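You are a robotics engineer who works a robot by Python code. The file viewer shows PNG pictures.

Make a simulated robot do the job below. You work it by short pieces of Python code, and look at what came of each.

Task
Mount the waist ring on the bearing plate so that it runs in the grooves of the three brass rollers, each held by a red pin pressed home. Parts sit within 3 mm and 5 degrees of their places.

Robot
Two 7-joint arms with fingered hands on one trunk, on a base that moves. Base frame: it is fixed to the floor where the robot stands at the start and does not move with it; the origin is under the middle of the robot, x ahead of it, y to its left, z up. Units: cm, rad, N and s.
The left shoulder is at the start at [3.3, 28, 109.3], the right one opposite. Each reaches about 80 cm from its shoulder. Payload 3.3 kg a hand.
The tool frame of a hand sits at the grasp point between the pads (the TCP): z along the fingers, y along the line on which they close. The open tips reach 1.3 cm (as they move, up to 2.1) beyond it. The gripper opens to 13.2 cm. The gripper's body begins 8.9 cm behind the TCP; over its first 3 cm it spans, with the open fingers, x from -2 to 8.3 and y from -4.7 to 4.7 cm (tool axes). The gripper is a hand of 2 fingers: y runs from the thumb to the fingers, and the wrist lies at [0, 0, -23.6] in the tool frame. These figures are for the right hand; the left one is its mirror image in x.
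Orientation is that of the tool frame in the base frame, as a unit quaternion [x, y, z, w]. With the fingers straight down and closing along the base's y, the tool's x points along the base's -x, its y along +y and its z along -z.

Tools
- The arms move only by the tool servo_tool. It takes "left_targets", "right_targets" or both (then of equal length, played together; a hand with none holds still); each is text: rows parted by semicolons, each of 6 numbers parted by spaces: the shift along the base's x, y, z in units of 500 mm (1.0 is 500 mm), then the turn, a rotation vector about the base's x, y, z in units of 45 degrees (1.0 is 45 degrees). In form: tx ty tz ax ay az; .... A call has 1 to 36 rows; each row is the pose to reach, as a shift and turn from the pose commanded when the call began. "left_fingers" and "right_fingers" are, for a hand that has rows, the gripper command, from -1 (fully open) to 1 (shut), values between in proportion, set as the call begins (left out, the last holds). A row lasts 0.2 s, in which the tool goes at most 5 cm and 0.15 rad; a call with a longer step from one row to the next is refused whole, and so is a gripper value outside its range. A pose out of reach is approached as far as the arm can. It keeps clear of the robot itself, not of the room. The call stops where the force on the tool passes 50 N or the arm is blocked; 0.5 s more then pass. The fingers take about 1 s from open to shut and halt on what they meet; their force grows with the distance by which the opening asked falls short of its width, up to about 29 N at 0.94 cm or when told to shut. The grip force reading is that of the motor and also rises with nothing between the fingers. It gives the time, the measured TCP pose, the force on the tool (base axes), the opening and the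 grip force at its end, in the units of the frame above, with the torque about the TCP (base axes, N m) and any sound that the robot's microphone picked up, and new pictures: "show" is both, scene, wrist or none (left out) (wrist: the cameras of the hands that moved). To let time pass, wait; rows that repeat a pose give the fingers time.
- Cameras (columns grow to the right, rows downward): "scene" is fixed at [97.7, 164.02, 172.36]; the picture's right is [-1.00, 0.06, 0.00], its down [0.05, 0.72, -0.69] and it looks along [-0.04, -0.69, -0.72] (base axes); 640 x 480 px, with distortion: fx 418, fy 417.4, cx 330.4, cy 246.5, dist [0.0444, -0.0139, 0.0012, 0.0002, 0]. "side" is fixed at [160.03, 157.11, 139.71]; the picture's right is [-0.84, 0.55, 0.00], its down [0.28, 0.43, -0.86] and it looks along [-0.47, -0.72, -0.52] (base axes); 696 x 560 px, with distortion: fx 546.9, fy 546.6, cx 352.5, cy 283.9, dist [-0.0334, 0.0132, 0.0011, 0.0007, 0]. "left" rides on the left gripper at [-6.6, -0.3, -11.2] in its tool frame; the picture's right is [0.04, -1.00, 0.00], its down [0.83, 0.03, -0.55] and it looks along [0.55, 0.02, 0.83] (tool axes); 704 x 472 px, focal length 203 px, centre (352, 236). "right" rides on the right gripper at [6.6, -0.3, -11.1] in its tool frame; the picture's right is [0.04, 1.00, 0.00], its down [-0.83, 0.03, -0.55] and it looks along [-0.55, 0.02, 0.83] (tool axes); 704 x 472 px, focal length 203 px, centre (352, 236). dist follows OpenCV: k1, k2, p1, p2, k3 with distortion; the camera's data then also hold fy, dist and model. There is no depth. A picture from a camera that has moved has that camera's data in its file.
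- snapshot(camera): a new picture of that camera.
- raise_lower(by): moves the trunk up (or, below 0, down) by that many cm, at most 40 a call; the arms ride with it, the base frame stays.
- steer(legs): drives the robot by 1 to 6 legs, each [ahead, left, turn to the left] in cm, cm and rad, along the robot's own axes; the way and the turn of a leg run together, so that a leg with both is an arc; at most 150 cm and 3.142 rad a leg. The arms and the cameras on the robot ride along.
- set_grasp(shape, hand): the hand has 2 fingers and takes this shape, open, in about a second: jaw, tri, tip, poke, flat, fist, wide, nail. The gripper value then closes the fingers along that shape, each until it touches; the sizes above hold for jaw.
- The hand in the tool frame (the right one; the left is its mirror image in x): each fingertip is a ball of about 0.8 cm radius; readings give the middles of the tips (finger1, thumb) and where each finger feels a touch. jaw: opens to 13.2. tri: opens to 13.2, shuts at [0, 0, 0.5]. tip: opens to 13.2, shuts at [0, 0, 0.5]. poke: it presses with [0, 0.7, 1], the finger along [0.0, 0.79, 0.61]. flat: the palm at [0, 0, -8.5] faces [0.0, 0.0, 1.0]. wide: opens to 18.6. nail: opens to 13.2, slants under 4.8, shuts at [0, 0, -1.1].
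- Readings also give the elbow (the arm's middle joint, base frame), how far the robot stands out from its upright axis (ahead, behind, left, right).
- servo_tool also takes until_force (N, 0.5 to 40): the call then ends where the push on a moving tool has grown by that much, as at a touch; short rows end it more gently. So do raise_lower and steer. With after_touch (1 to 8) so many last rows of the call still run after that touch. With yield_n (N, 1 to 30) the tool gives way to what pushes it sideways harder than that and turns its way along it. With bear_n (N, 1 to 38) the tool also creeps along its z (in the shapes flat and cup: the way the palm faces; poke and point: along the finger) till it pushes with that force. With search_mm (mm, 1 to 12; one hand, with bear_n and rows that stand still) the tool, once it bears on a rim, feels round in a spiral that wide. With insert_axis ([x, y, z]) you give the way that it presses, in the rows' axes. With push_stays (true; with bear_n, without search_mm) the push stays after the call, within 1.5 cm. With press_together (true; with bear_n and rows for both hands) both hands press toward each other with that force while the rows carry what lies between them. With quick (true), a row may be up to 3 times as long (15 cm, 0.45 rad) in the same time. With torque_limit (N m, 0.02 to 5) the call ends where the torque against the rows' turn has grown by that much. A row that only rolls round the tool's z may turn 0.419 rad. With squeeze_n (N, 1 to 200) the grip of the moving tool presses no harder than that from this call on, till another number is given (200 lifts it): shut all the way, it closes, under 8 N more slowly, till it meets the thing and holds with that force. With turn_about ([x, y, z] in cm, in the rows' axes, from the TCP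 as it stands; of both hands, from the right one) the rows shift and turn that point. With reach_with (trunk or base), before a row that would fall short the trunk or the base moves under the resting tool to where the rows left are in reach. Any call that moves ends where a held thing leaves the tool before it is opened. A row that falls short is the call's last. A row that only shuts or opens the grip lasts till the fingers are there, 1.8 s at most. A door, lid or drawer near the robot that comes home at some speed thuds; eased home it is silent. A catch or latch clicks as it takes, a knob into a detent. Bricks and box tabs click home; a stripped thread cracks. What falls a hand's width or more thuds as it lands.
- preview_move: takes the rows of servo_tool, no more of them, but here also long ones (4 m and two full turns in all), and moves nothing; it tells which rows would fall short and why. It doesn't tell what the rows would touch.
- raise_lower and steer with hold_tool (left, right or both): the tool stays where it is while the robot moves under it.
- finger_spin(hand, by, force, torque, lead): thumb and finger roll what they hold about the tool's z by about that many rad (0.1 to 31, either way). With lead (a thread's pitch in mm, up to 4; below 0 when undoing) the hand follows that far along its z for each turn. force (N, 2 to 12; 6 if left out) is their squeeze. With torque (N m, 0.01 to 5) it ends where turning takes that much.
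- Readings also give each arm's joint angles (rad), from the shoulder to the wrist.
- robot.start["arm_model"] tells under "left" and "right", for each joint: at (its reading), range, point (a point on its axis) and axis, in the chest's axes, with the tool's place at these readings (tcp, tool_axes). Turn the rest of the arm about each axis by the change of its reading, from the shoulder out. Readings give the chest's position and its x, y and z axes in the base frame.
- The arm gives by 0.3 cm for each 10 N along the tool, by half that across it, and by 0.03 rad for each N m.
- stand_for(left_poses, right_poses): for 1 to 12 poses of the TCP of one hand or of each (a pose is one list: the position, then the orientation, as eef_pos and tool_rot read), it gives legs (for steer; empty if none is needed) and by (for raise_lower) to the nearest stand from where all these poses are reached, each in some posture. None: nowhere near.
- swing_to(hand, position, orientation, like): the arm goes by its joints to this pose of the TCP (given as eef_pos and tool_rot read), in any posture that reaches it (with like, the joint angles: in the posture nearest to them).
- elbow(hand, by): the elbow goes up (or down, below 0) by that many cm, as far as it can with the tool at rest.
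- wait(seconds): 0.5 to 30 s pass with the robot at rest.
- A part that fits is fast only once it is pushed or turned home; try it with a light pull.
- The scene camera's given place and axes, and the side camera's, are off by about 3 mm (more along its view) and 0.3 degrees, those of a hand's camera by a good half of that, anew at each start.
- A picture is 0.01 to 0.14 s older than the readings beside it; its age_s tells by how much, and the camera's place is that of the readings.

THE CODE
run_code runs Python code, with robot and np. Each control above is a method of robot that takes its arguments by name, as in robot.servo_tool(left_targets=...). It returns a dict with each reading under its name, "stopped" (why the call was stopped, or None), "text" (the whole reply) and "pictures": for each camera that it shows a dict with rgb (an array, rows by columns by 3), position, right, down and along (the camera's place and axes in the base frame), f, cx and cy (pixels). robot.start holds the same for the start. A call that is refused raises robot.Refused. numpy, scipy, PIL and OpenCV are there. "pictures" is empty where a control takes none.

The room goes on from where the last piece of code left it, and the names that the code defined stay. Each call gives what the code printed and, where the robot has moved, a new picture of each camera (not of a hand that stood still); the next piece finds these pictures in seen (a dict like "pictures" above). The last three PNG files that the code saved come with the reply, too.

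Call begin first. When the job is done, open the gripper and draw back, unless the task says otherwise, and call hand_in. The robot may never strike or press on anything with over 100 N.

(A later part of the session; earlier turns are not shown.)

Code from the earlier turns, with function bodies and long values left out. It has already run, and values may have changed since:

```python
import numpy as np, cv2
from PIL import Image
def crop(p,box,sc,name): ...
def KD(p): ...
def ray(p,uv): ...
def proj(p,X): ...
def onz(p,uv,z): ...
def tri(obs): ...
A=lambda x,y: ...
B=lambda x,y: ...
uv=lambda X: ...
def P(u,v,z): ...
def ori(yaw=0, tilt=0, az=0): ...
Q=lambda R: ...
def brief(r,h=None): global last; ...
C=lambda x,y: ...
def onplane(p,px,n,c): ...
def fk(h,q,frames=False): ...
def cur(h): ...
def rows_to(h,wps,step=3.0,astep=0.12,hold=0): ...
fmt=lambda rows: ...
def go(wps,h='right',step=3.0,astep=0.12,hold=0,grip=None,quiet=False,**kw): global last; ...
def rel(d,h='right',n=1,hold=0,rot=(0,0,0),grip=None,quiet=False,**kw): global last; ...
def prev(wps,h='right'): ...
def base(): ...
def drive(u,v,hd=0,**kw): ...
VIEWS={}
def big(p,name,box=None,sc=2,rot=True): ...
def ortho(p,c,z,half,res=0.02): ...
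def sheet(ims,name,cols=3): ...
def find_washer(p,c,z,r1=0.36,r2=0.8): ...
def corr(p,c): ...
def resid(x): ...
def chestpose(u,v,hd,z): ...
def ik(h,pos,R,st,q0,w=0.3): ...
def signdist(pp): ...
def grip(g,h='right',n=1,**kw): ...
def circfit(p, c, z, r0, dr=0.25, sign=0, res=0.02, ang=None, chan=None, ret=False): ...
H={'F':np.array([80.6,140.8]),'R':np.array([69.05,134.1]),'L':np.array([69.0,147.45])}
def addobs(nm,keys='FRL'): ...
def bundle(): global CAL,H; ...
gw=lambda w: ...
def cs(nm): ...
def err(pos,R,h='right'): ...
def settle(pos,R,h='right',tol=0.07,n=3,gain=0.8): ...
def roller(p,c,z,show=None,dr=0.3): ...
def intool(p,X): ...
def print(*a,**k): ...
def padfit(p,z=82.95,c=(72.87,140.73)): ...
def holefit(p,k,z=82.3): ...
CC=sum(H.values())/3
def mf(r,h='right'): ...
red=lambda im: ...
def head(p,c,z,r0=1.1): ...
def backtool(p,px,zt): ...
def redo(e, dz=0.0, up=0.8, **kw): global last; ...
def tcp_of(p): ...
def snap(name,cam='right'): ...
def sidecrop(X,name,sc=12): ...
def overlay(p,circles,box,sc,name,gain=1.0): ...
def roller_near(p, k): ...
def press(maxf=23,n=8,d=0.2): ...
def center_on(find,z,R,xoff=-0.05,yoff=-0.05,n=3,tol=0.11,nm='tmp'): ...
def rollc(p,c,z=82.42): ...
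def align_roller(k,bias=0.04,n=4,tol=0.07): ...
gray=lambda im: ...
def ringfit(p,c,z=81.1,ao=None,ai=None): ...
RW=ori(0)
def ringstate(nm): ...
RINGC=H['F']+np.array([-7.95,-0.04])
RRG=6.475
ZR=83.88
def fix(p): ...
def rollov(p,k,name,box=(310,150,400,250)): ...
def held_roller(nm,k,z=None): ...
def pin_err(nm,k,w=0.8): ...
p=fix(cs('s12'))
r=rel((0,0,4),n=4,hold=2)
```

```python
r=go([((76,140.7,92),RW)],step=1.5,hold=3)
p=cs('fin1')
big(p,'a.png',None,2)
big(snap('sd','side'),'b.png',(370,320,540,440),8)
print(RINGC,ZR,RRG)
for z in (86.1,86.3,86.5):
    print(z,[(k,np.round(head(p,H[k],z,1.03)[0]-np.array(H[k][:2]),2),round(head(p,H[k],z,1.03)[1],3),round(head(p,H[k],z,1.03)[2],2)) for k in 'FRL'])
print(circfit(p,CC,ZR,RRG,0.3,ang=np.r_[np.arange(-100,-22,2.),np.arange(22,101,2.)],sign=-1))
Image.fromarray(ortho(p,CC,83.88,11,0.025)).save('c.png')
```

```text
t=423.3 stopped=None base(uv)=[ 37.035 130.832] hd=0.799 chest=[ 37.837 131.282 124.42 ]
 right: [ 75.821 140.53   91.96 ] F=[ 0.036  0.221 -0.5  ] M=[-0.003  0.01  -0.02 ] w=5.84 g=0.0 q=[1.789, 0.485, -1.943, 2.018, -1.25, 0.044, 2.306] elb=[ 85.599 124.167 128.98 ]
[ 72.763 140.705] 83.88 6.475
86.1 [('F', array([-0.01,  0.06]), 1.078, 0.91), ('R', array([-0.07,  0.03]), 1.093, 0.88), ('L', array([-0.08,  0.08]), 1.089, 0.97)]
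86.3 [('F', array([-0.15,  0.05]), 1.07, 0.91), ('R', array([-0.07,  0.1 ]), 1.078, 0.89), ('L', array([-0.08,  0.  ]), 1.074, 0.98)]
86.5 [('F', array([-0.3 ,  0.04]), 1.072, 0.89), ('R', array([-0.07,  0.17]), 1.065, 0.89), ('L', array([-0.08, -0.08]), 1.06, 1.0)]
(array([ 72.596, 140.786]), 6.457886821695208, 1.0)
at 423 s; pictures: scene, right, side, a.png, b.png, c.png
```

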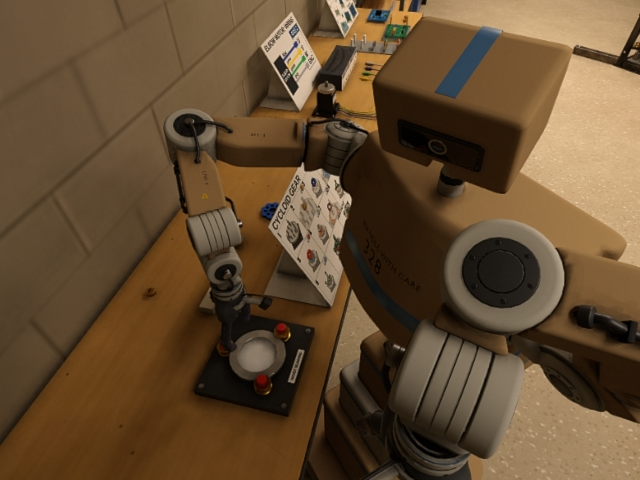

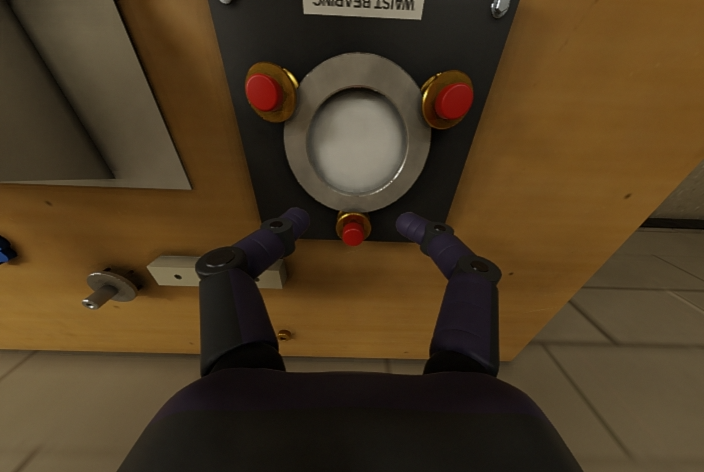

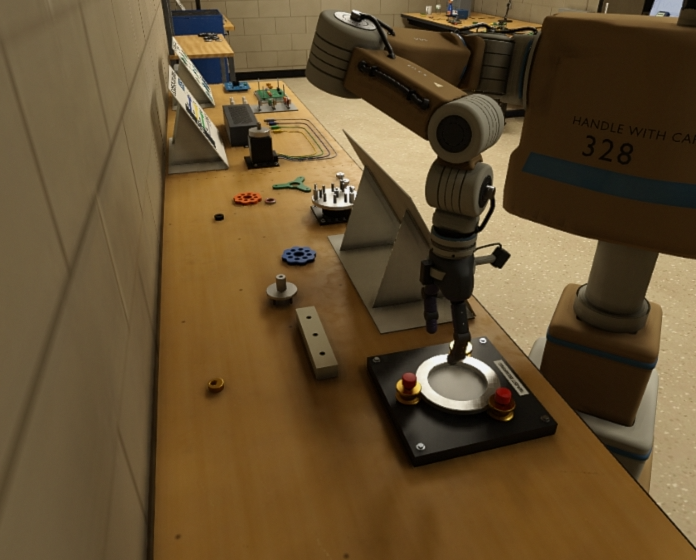

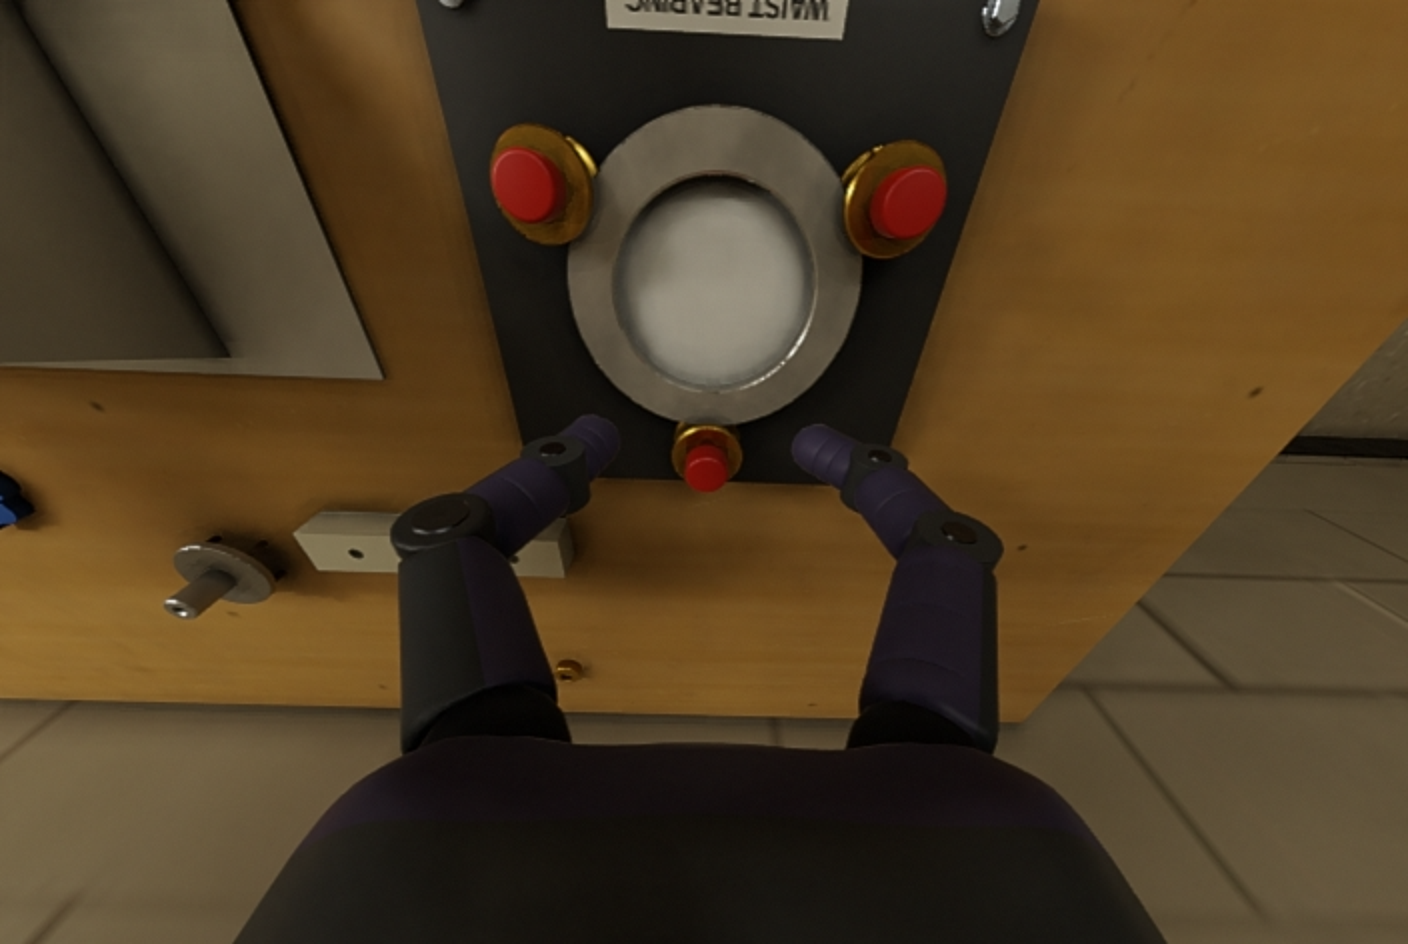

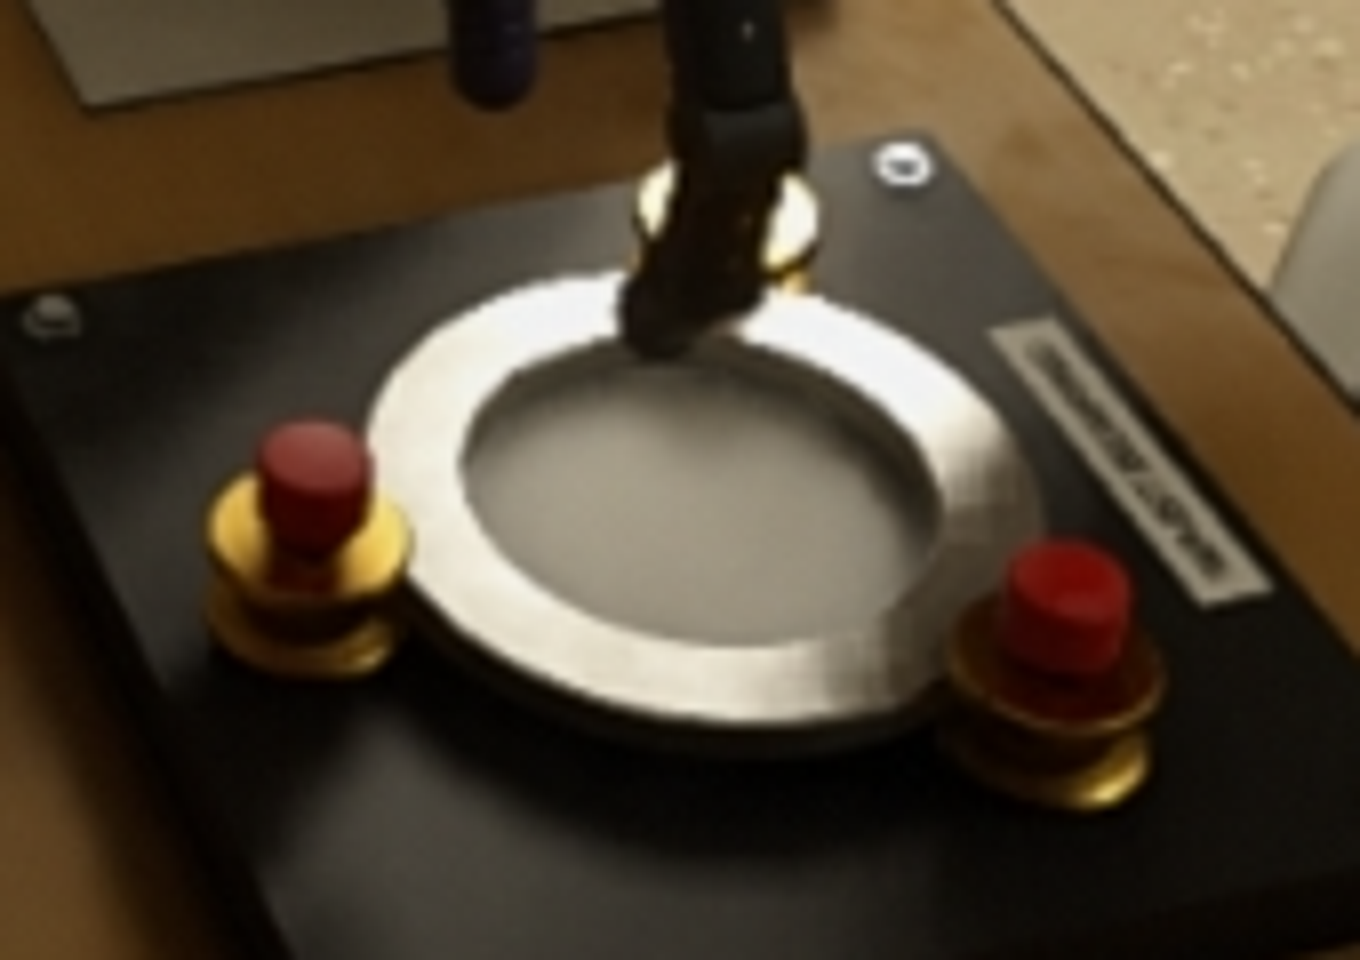

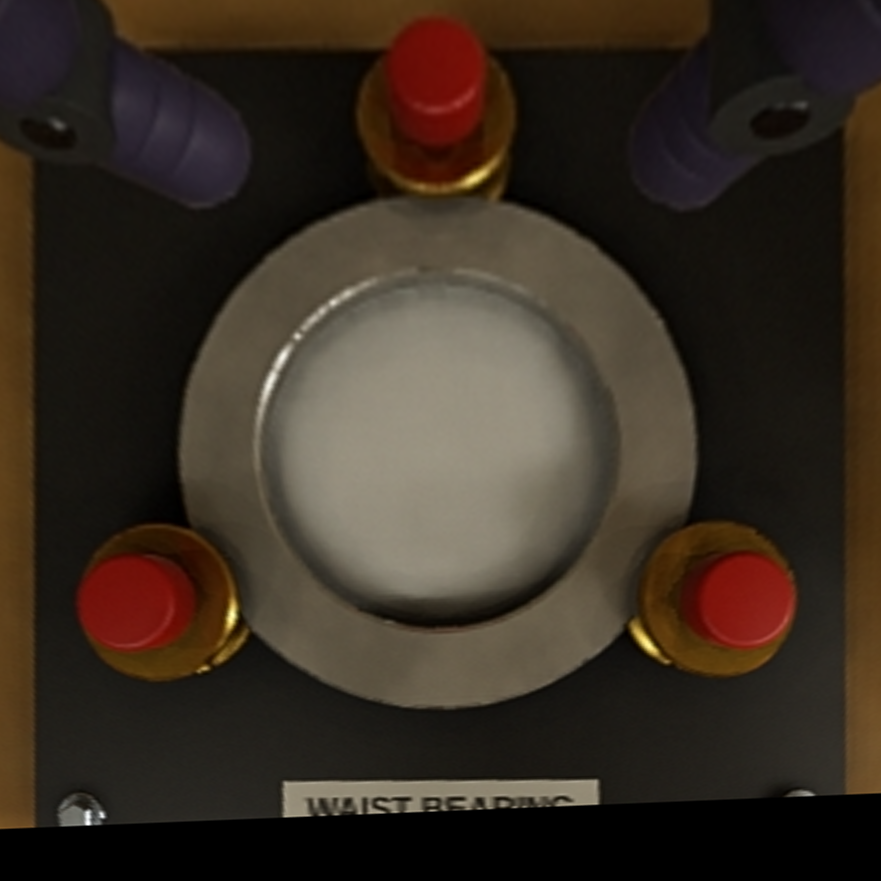

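```python
def meas(p,zs=(86.2,86.3)):
    out=[]
    for z in zs:
        hs={k:head(p,H[k],z,1.06) for k in 'FRL'}
        c=np.mean([hs[k][0] for k in 'FRL'],0)
        d=[np.linalg.norm(hs[a][0]-hs[b][0]) for a,b in ('FR','FL','RL')]
        out.append((z,c,d,[hs[k][2] for k in 'FRL']))
    a=np.r_[np.arange(-100,-22,2.),np.arange(22,101,2.),np.arange(145,216,2.)]
    X=np.array([P(CC[0]+6.8*np.cos(t),CC[1]+6.8*np.sin(t),ZR) for t in np.radians(a)]);px=proj(p,X)
    a=a[px[:,1]>6]
    rc,rr,q=circfit(p,CC,ZR,RRG,0.35,ang=a,sign=-1)
    print('cam',np.round(uv(p['position']),2),'ring',np.round(rc,3),round(rr,3),round(q,2))
    for z,c,d,qq in out: print('  z',z,'heads centre',np.round(c,3),'sides',np.round(d,2),'q',np.round(qq,2),'ring-centre mm',np.round((rc-c)*10,2))
meas(VIEWS['fin1'] if False else p)
r=go([((79.5,140.7,98),RW)],step=1.5,hold=3,quiet=True)
p2=cs('fin2');meas(p2)
r=go([((78,140.7,95),RW)],step=1.5,hold=3,quiet=True)
p3=cs('fin3');meas(p3)
Image.fromarray(ortho(p2,CC,83.88,12,0.025)).save('a.png')
Image.fromarray(ortho(p3,CC,83.88,12,0.025)).save('b.png')
```

```text
cam [ 69.09 140.26 103.39] ring [ 72.61  140.787] 6.453 0.97
  z 86.2 heads centre [ 72.786 140.779] sides [13.56 13.59 13.59] q [0.88 0.89 0.98] ring-centre mm [-1.76  0.08]
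  z 86.3 heads centre [ 72.76  140.781] sides [13.47 13.49 13.5 ] q [0.89 0.89 0.97] ring-centre mm [-1.5   0.06]
cam [ 72.89 140.49 109.72] ring [ 72.707 140.763] 6.466 0.97
  z 86.2 heads centre [ 72.899 140.755] sides [13.71 13.7  13.61] q [0.61 1.   1.  ] ring-centre mm [-1.93  0.07]
  z 86.3 heads centre [ 72.897 140.755] sides [13.66 13.64 13.56] q [0.64 1.   1.  ] ring-centre mm [-1.91  0.08]
cam [ 71.43 140.22 106.53] ring [ 72.759 140.698] 6.479 0.99
  z 86.2 heads centre [ 72.939 140.707] sides [13.7  13.68 13.63] q [0.59 0.97 1.  ] ring-centre mm [-1.8  -0.09]
  z 86.3 heads centre [ 72.932 140.703] sides [13.63 13.61 13.57] q [0.62 0.97 1.  ] ring-centre mm [-1.73 -0.05]
at 426 s; pictures: scene, right, side, a.png, b.png
```

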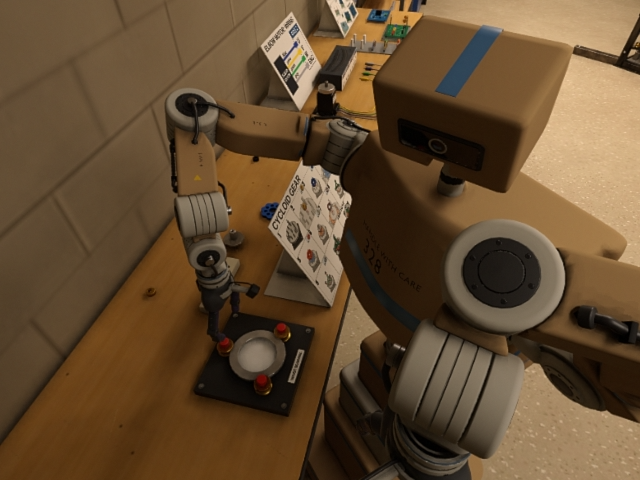

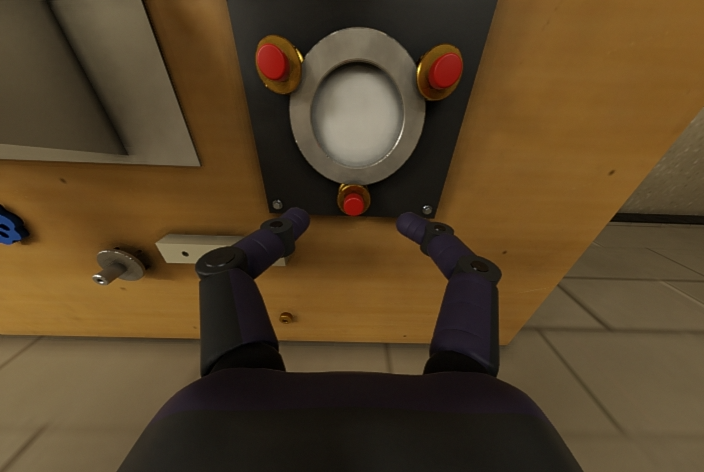

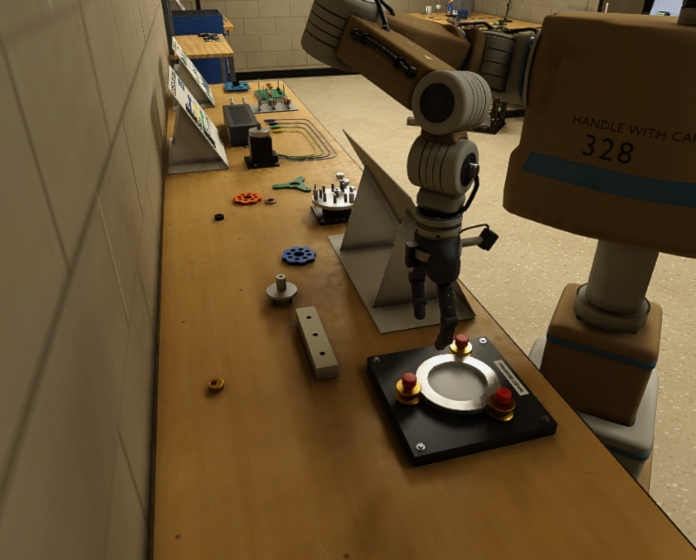

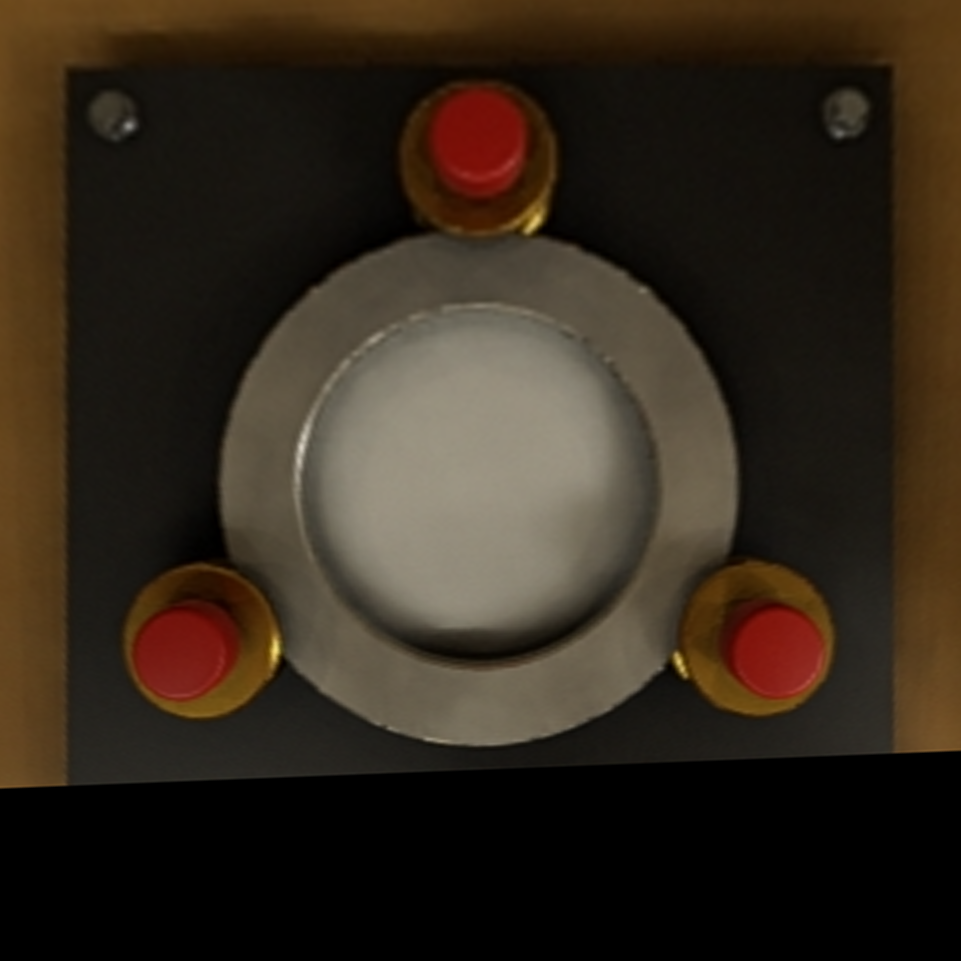

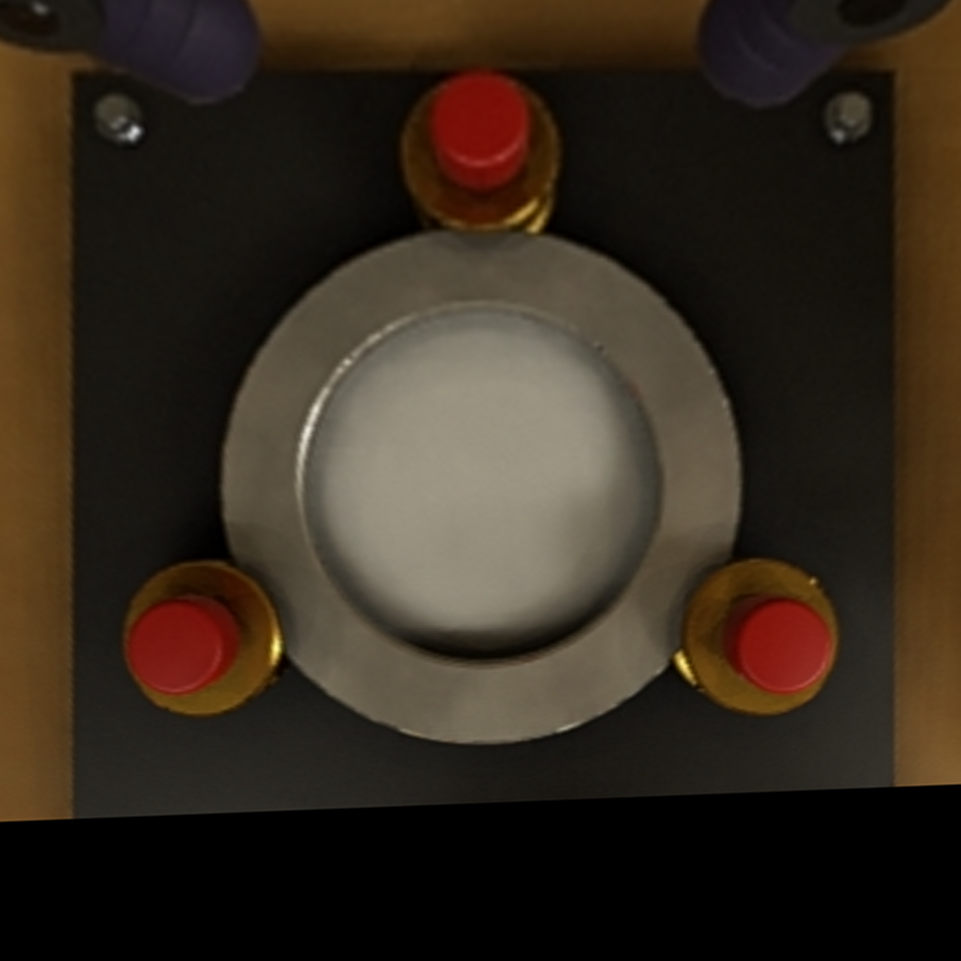

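```python
r=grip(gw(0.15),n=3,squeeze_n=6)
print([l for l in r['text'].split('\n') if l.startswith('right_')])
r=go([((74.5,140.75,90),RW),((74.5,140.75,86),RW)],step=1.5,hold=1,quiet=True)
r=go([((74.8,140.75,84.65),RW)],step=0.4,hold=2,until_force=3)
p=cs('n0');meas(p,(86.25,))
big(p,'a.png',(200,0,520,320),3)
big(snap('sd','side'),'b.png',(370,320,540,440),6)
```

```text
t=429.6 stopped=None base(uv)=[ 37.035 130.832] hd=0.799 chest=[ 37.771 131.293 124.51 ]
 right: [ 78.037 140.513  94.97 ] F=[-0.09   0.286 -0.9  ] M=[ 0.017  0.047 -0.01 ] w=0.0 g=6.2 q=[1.918, 0.522, -2.009, 1.993, -1.204, 0.159, 2.236] elb=[ 85.473 122.797 132.07 ]
['right_eef_pos: [116.53, 110.7, 94.97]', 'right_tool_rot: [0.151, 0.988, 0.0, -0.004]', 'right_contact_force: [0.0, 0.3, -0.9]', 'right_mean force: [-0.05, 0.06, 0.07]', 'right_moment: [0.03, 0.04, -0.01]', 'right_width: 0.0', 'right_grasp_force: 6.2', 'right_shape: jaw', 'right_fingertips: [[0.08, 0.82, 0.43], [0.0, -0.36, 0.45]]', 'right_joint angles: [1.918, 0.522, -2.009, 1.993, -1.204, 0.159, 2.236]', 'right_elbow: [118.32, 91.57, 132.07]']
t=433.3 stopped=None base(uv)=[ 37.035 130.832] hd=0.799 chest=[ 37.803 131.324 124.46 ]
 right: [ 74.875 140.736  84.68 ] F=[-0.776  0.804 -0.8  ] M=[-0.038 -0.012  0.01 ] w=0.0 g=6.1 q=[1.653, 0.408, -2.087, 1.918, -1.084, -0.105, 2.267] elb=[ 84.995 126.158 124.87 ]
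cam [ 68.12 140.56  96.25] ring [ 72.716 140.84 ] 6.48 0.86
  z 86.25 heads centre [ 72.941 140.818] sides [13.8  13.77 13.76] q [1.   0.97 0.97] ring-centre mm [-2.25  0.22]
at 433 s; pictures: scene, right, side, a.png, b.png
```

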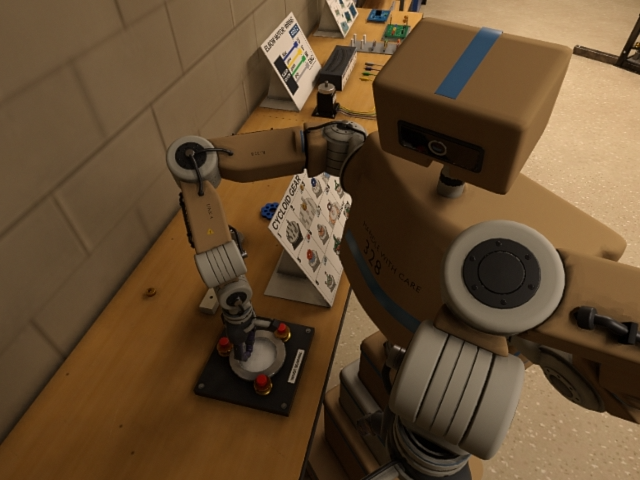

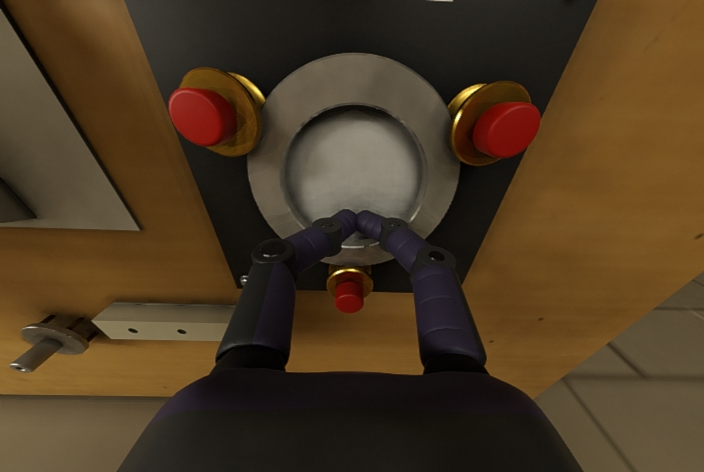

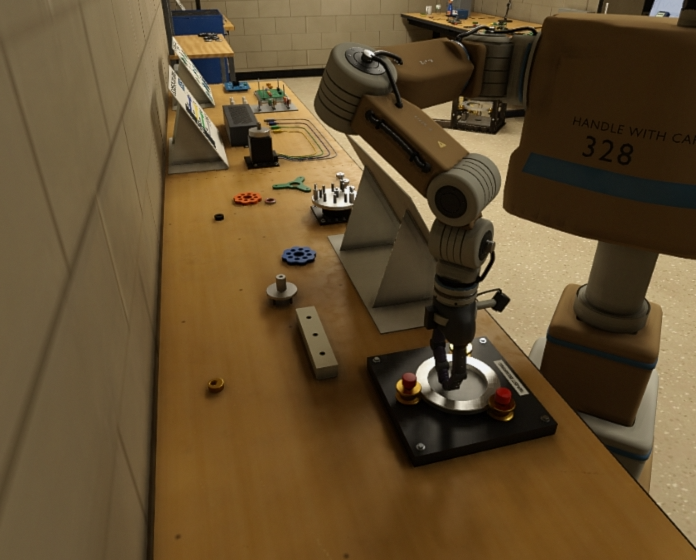

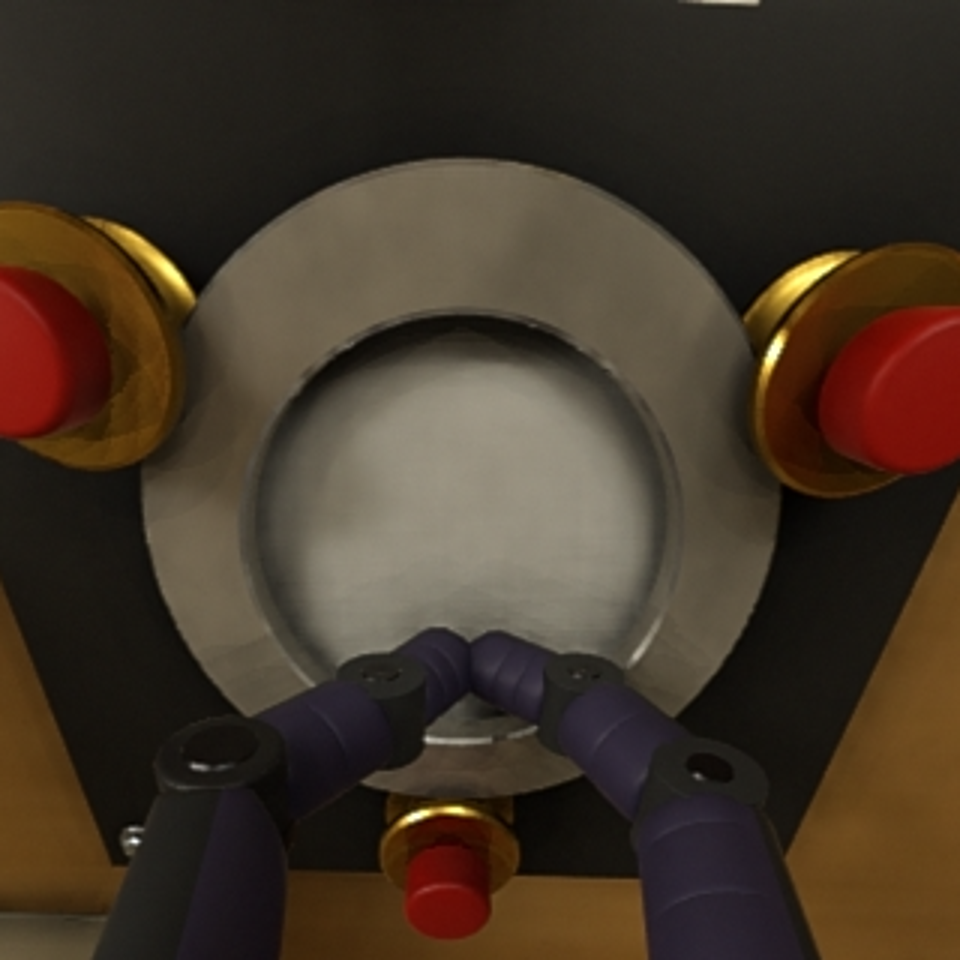

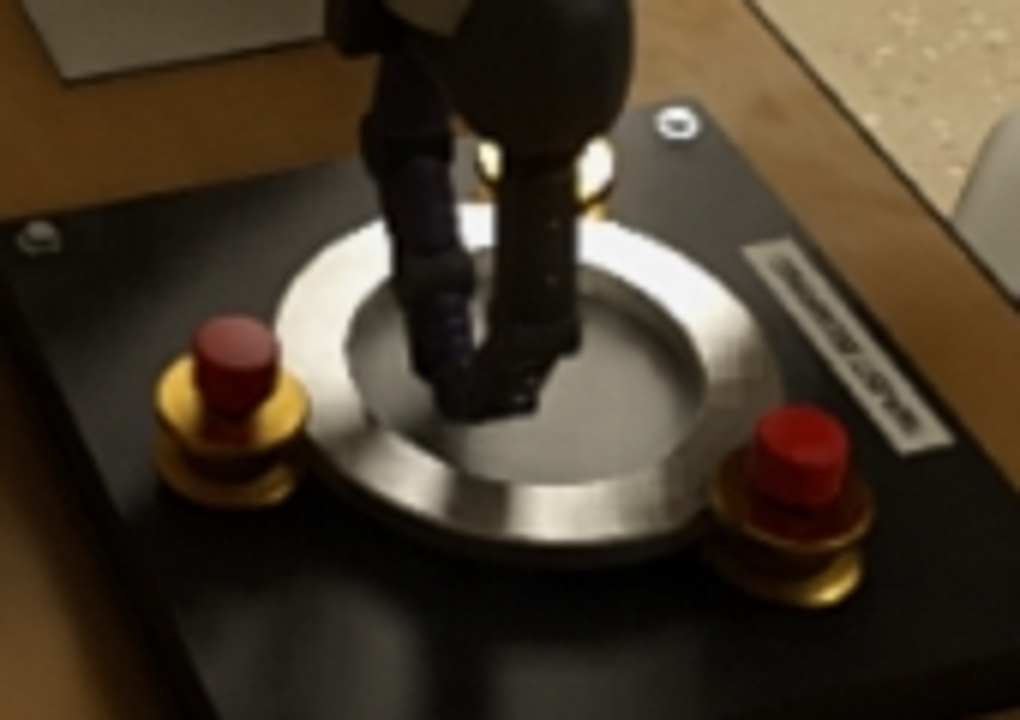

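```python
def off(p,z=86.3):
    hs={k:head(p,H[k],z,1.06) for k in 'RL'}
    c=np.mean([hs[k][0] for k in 'RL'],0)
    a=np.r_[np.arange(60,101,2.),np.arange(145,216,2.),np.arange(260,301,2.)]
    rc,rr,q=circfit(p,CC,ZR,RRG,0.35,ang=a,sign=-1)
    return (rc-c-np.array([3.922,0.012]))*10,rr,q
o0=off(p)[0];print('start',off(p))
r=rel((1.0,0,-0.1),n=5,hold=2,until_force=3,quiet=True)
for i in range(9):
    q=cs('n');o,rr,qq=off(q)
    print(i,np.round(cur('right')[0] if False else q['tcp'][0],2),'F',np.round(mf(r),2),'off',np.round(o,2),'moved',np.round(o-o0,2),round(rr,3),round(qq,2))
    if o[0]-o0[0]>1.1 or r['stopped'] or np.linalg.norm(mf(r))>3: break
    r=rel((0.12,0,0),n=2,hold=3,until_force=3,quiet=True)
big(q,'a.png',(200,0,520,320),3)
```

```text
start (array([-1.606,  0.259]), 6.480219613894205, 1.0)
0 [ 75.98 140.75  84.38] F [ 0.06 -0.13 -0.28] off [-2.16  0.22] moved [-0.55 -0.04] 6.373 0.97
1 [ 75.98 140.74  84.57] F [-0.3  -0.09 -0.35] off [-1.83  0.1 ] moved [-0.22 -0.16] 6.438 1.0
2 [ 76.19 140.72  84.59] F [0.14 0.   0.01] off [-1.74  0.02] moved [-0.14 -0.24] 6.443 0.99
3 [ 76.44 140.68  84.64] F [ 0.19  0.09 -0.39] off [-1.52  0.22] moved [ 0.09 -0.04] 6.491 0.96
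4 [ 76.37 140.74  84.41] F [ 0.1  -0.4   0.12] off [-2.13  0.08] moved [-0.52 -0.17] 6.376 0.97
5 [ 76.45 140.56  84.54] F [-1.3   0.04  0.77] off [-1.64  0.12] moved [-0.04 -0.14] 6.449 0.95
6 [ 76.68 140.67  84.43] F [-0.64 -0.18  0.37] off [ 0.36 -0.05] moved [ 1.96 -0.31] 6.402 0.97
at 442 s; pictures: scene, right, side, a.png
```

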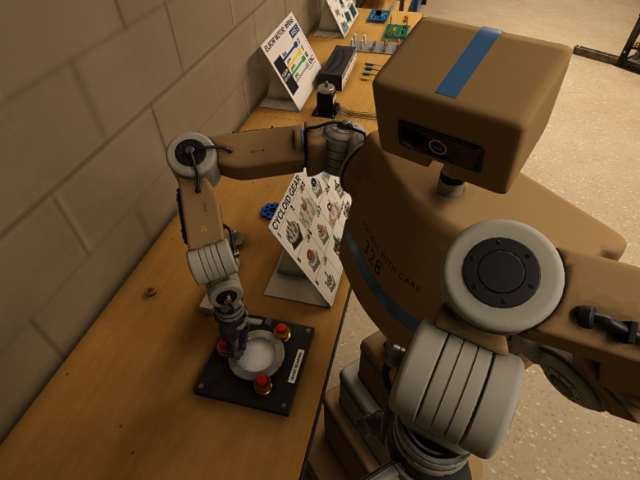

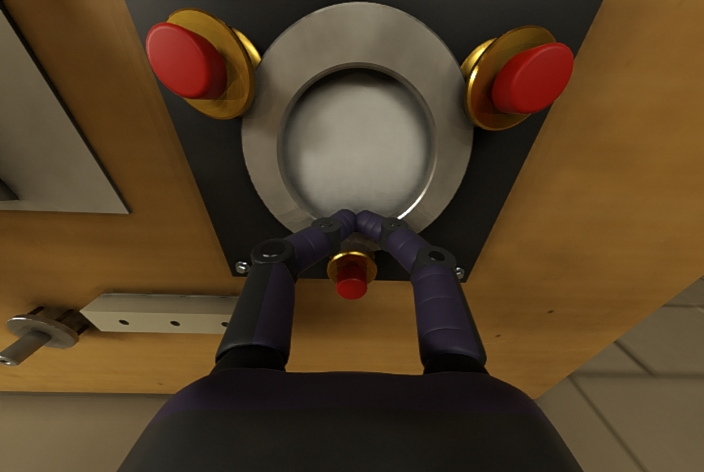

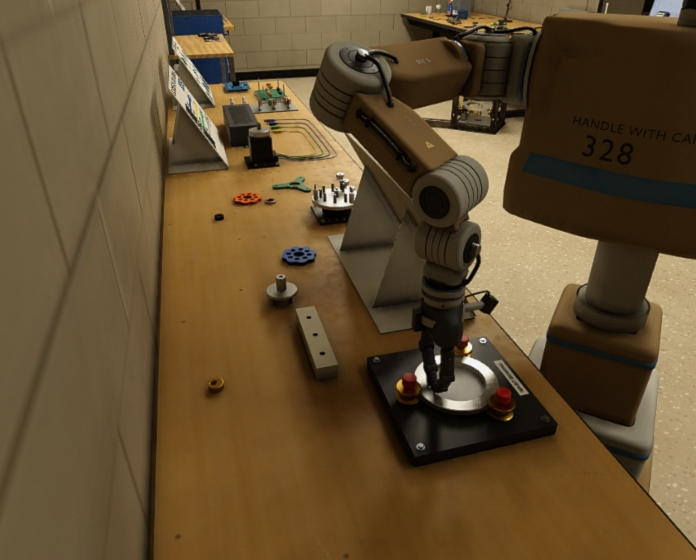

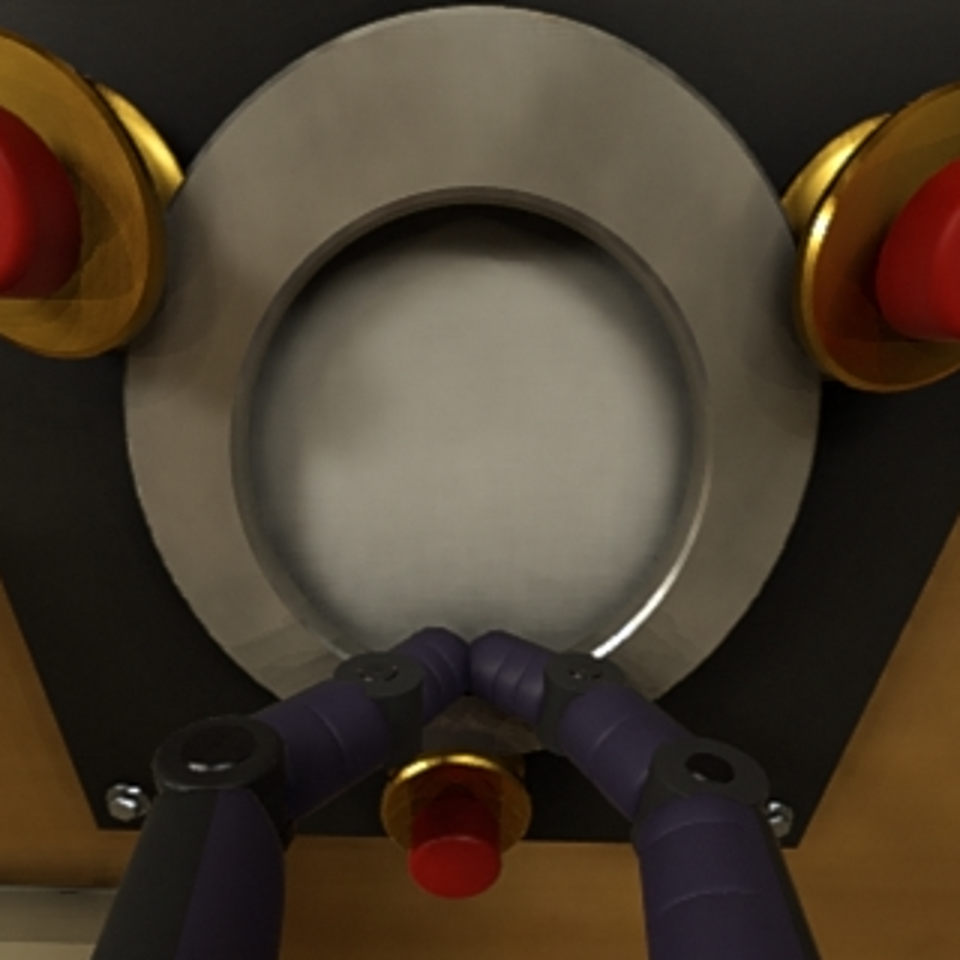

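```python
r=rel((-1.2,0,0.3),n=4,quiet=True)
r=go([((75.3,140.7,88),RW),((76,140.7,92),RW)],step=1.5,hold=2,quiet=True)
r=grip(-1,n=3,quiet=True)
p=cs('fin4');meas(p)
big(p,'a.png',(200,0,520,280),3.5)
r=go([((79.5,140.7,98),RW)],step=1.5,hold=3,quiet=True)
p2=cs('fin5');meas(p2)
Image.fromarray(ortho(p2,CC,83.88,12,0.025)).save('b.png')
big(snap('sd','side'),'c.png',(370,320,540,440),8)
```

```text
cam [ 69.09 140.3  103.34] ring [ 72.996 140.769] 6.461 0.99
  z 86.2 heads centre [ 72.951 140.775] sides [13.64 13.65 13.59] q [0.89 0.84 1.  ] ring-centre mm [ 0.45 -0.07]
  z 86.3 heads centre [ 72.931 140.775] sides [13.56 13.57 13.5 ] q [0.89 0.81 1.  ] ring-centre mm [ 0.65 -0.06]
cam [ 72.81 140.39 109.57] ring [ 73.092 140.693] 6.465 1.0
  z 86.2 heads centre [ 73.021 140.698] sides [13.65 13.63 13.6 ] q [0.77 0.95 1.  ] ring-centre mm [ 0.71 -0.04]
  z 86.3 heads centre [ 73.018 140.695] sides [13.59 13.57 13.55] q [0.77 0.95 1.  ] ring-centre mm [ 0.74 -0.02]
at 448 s; pictures: scene, right, side, a.png, b.png, c.png
```

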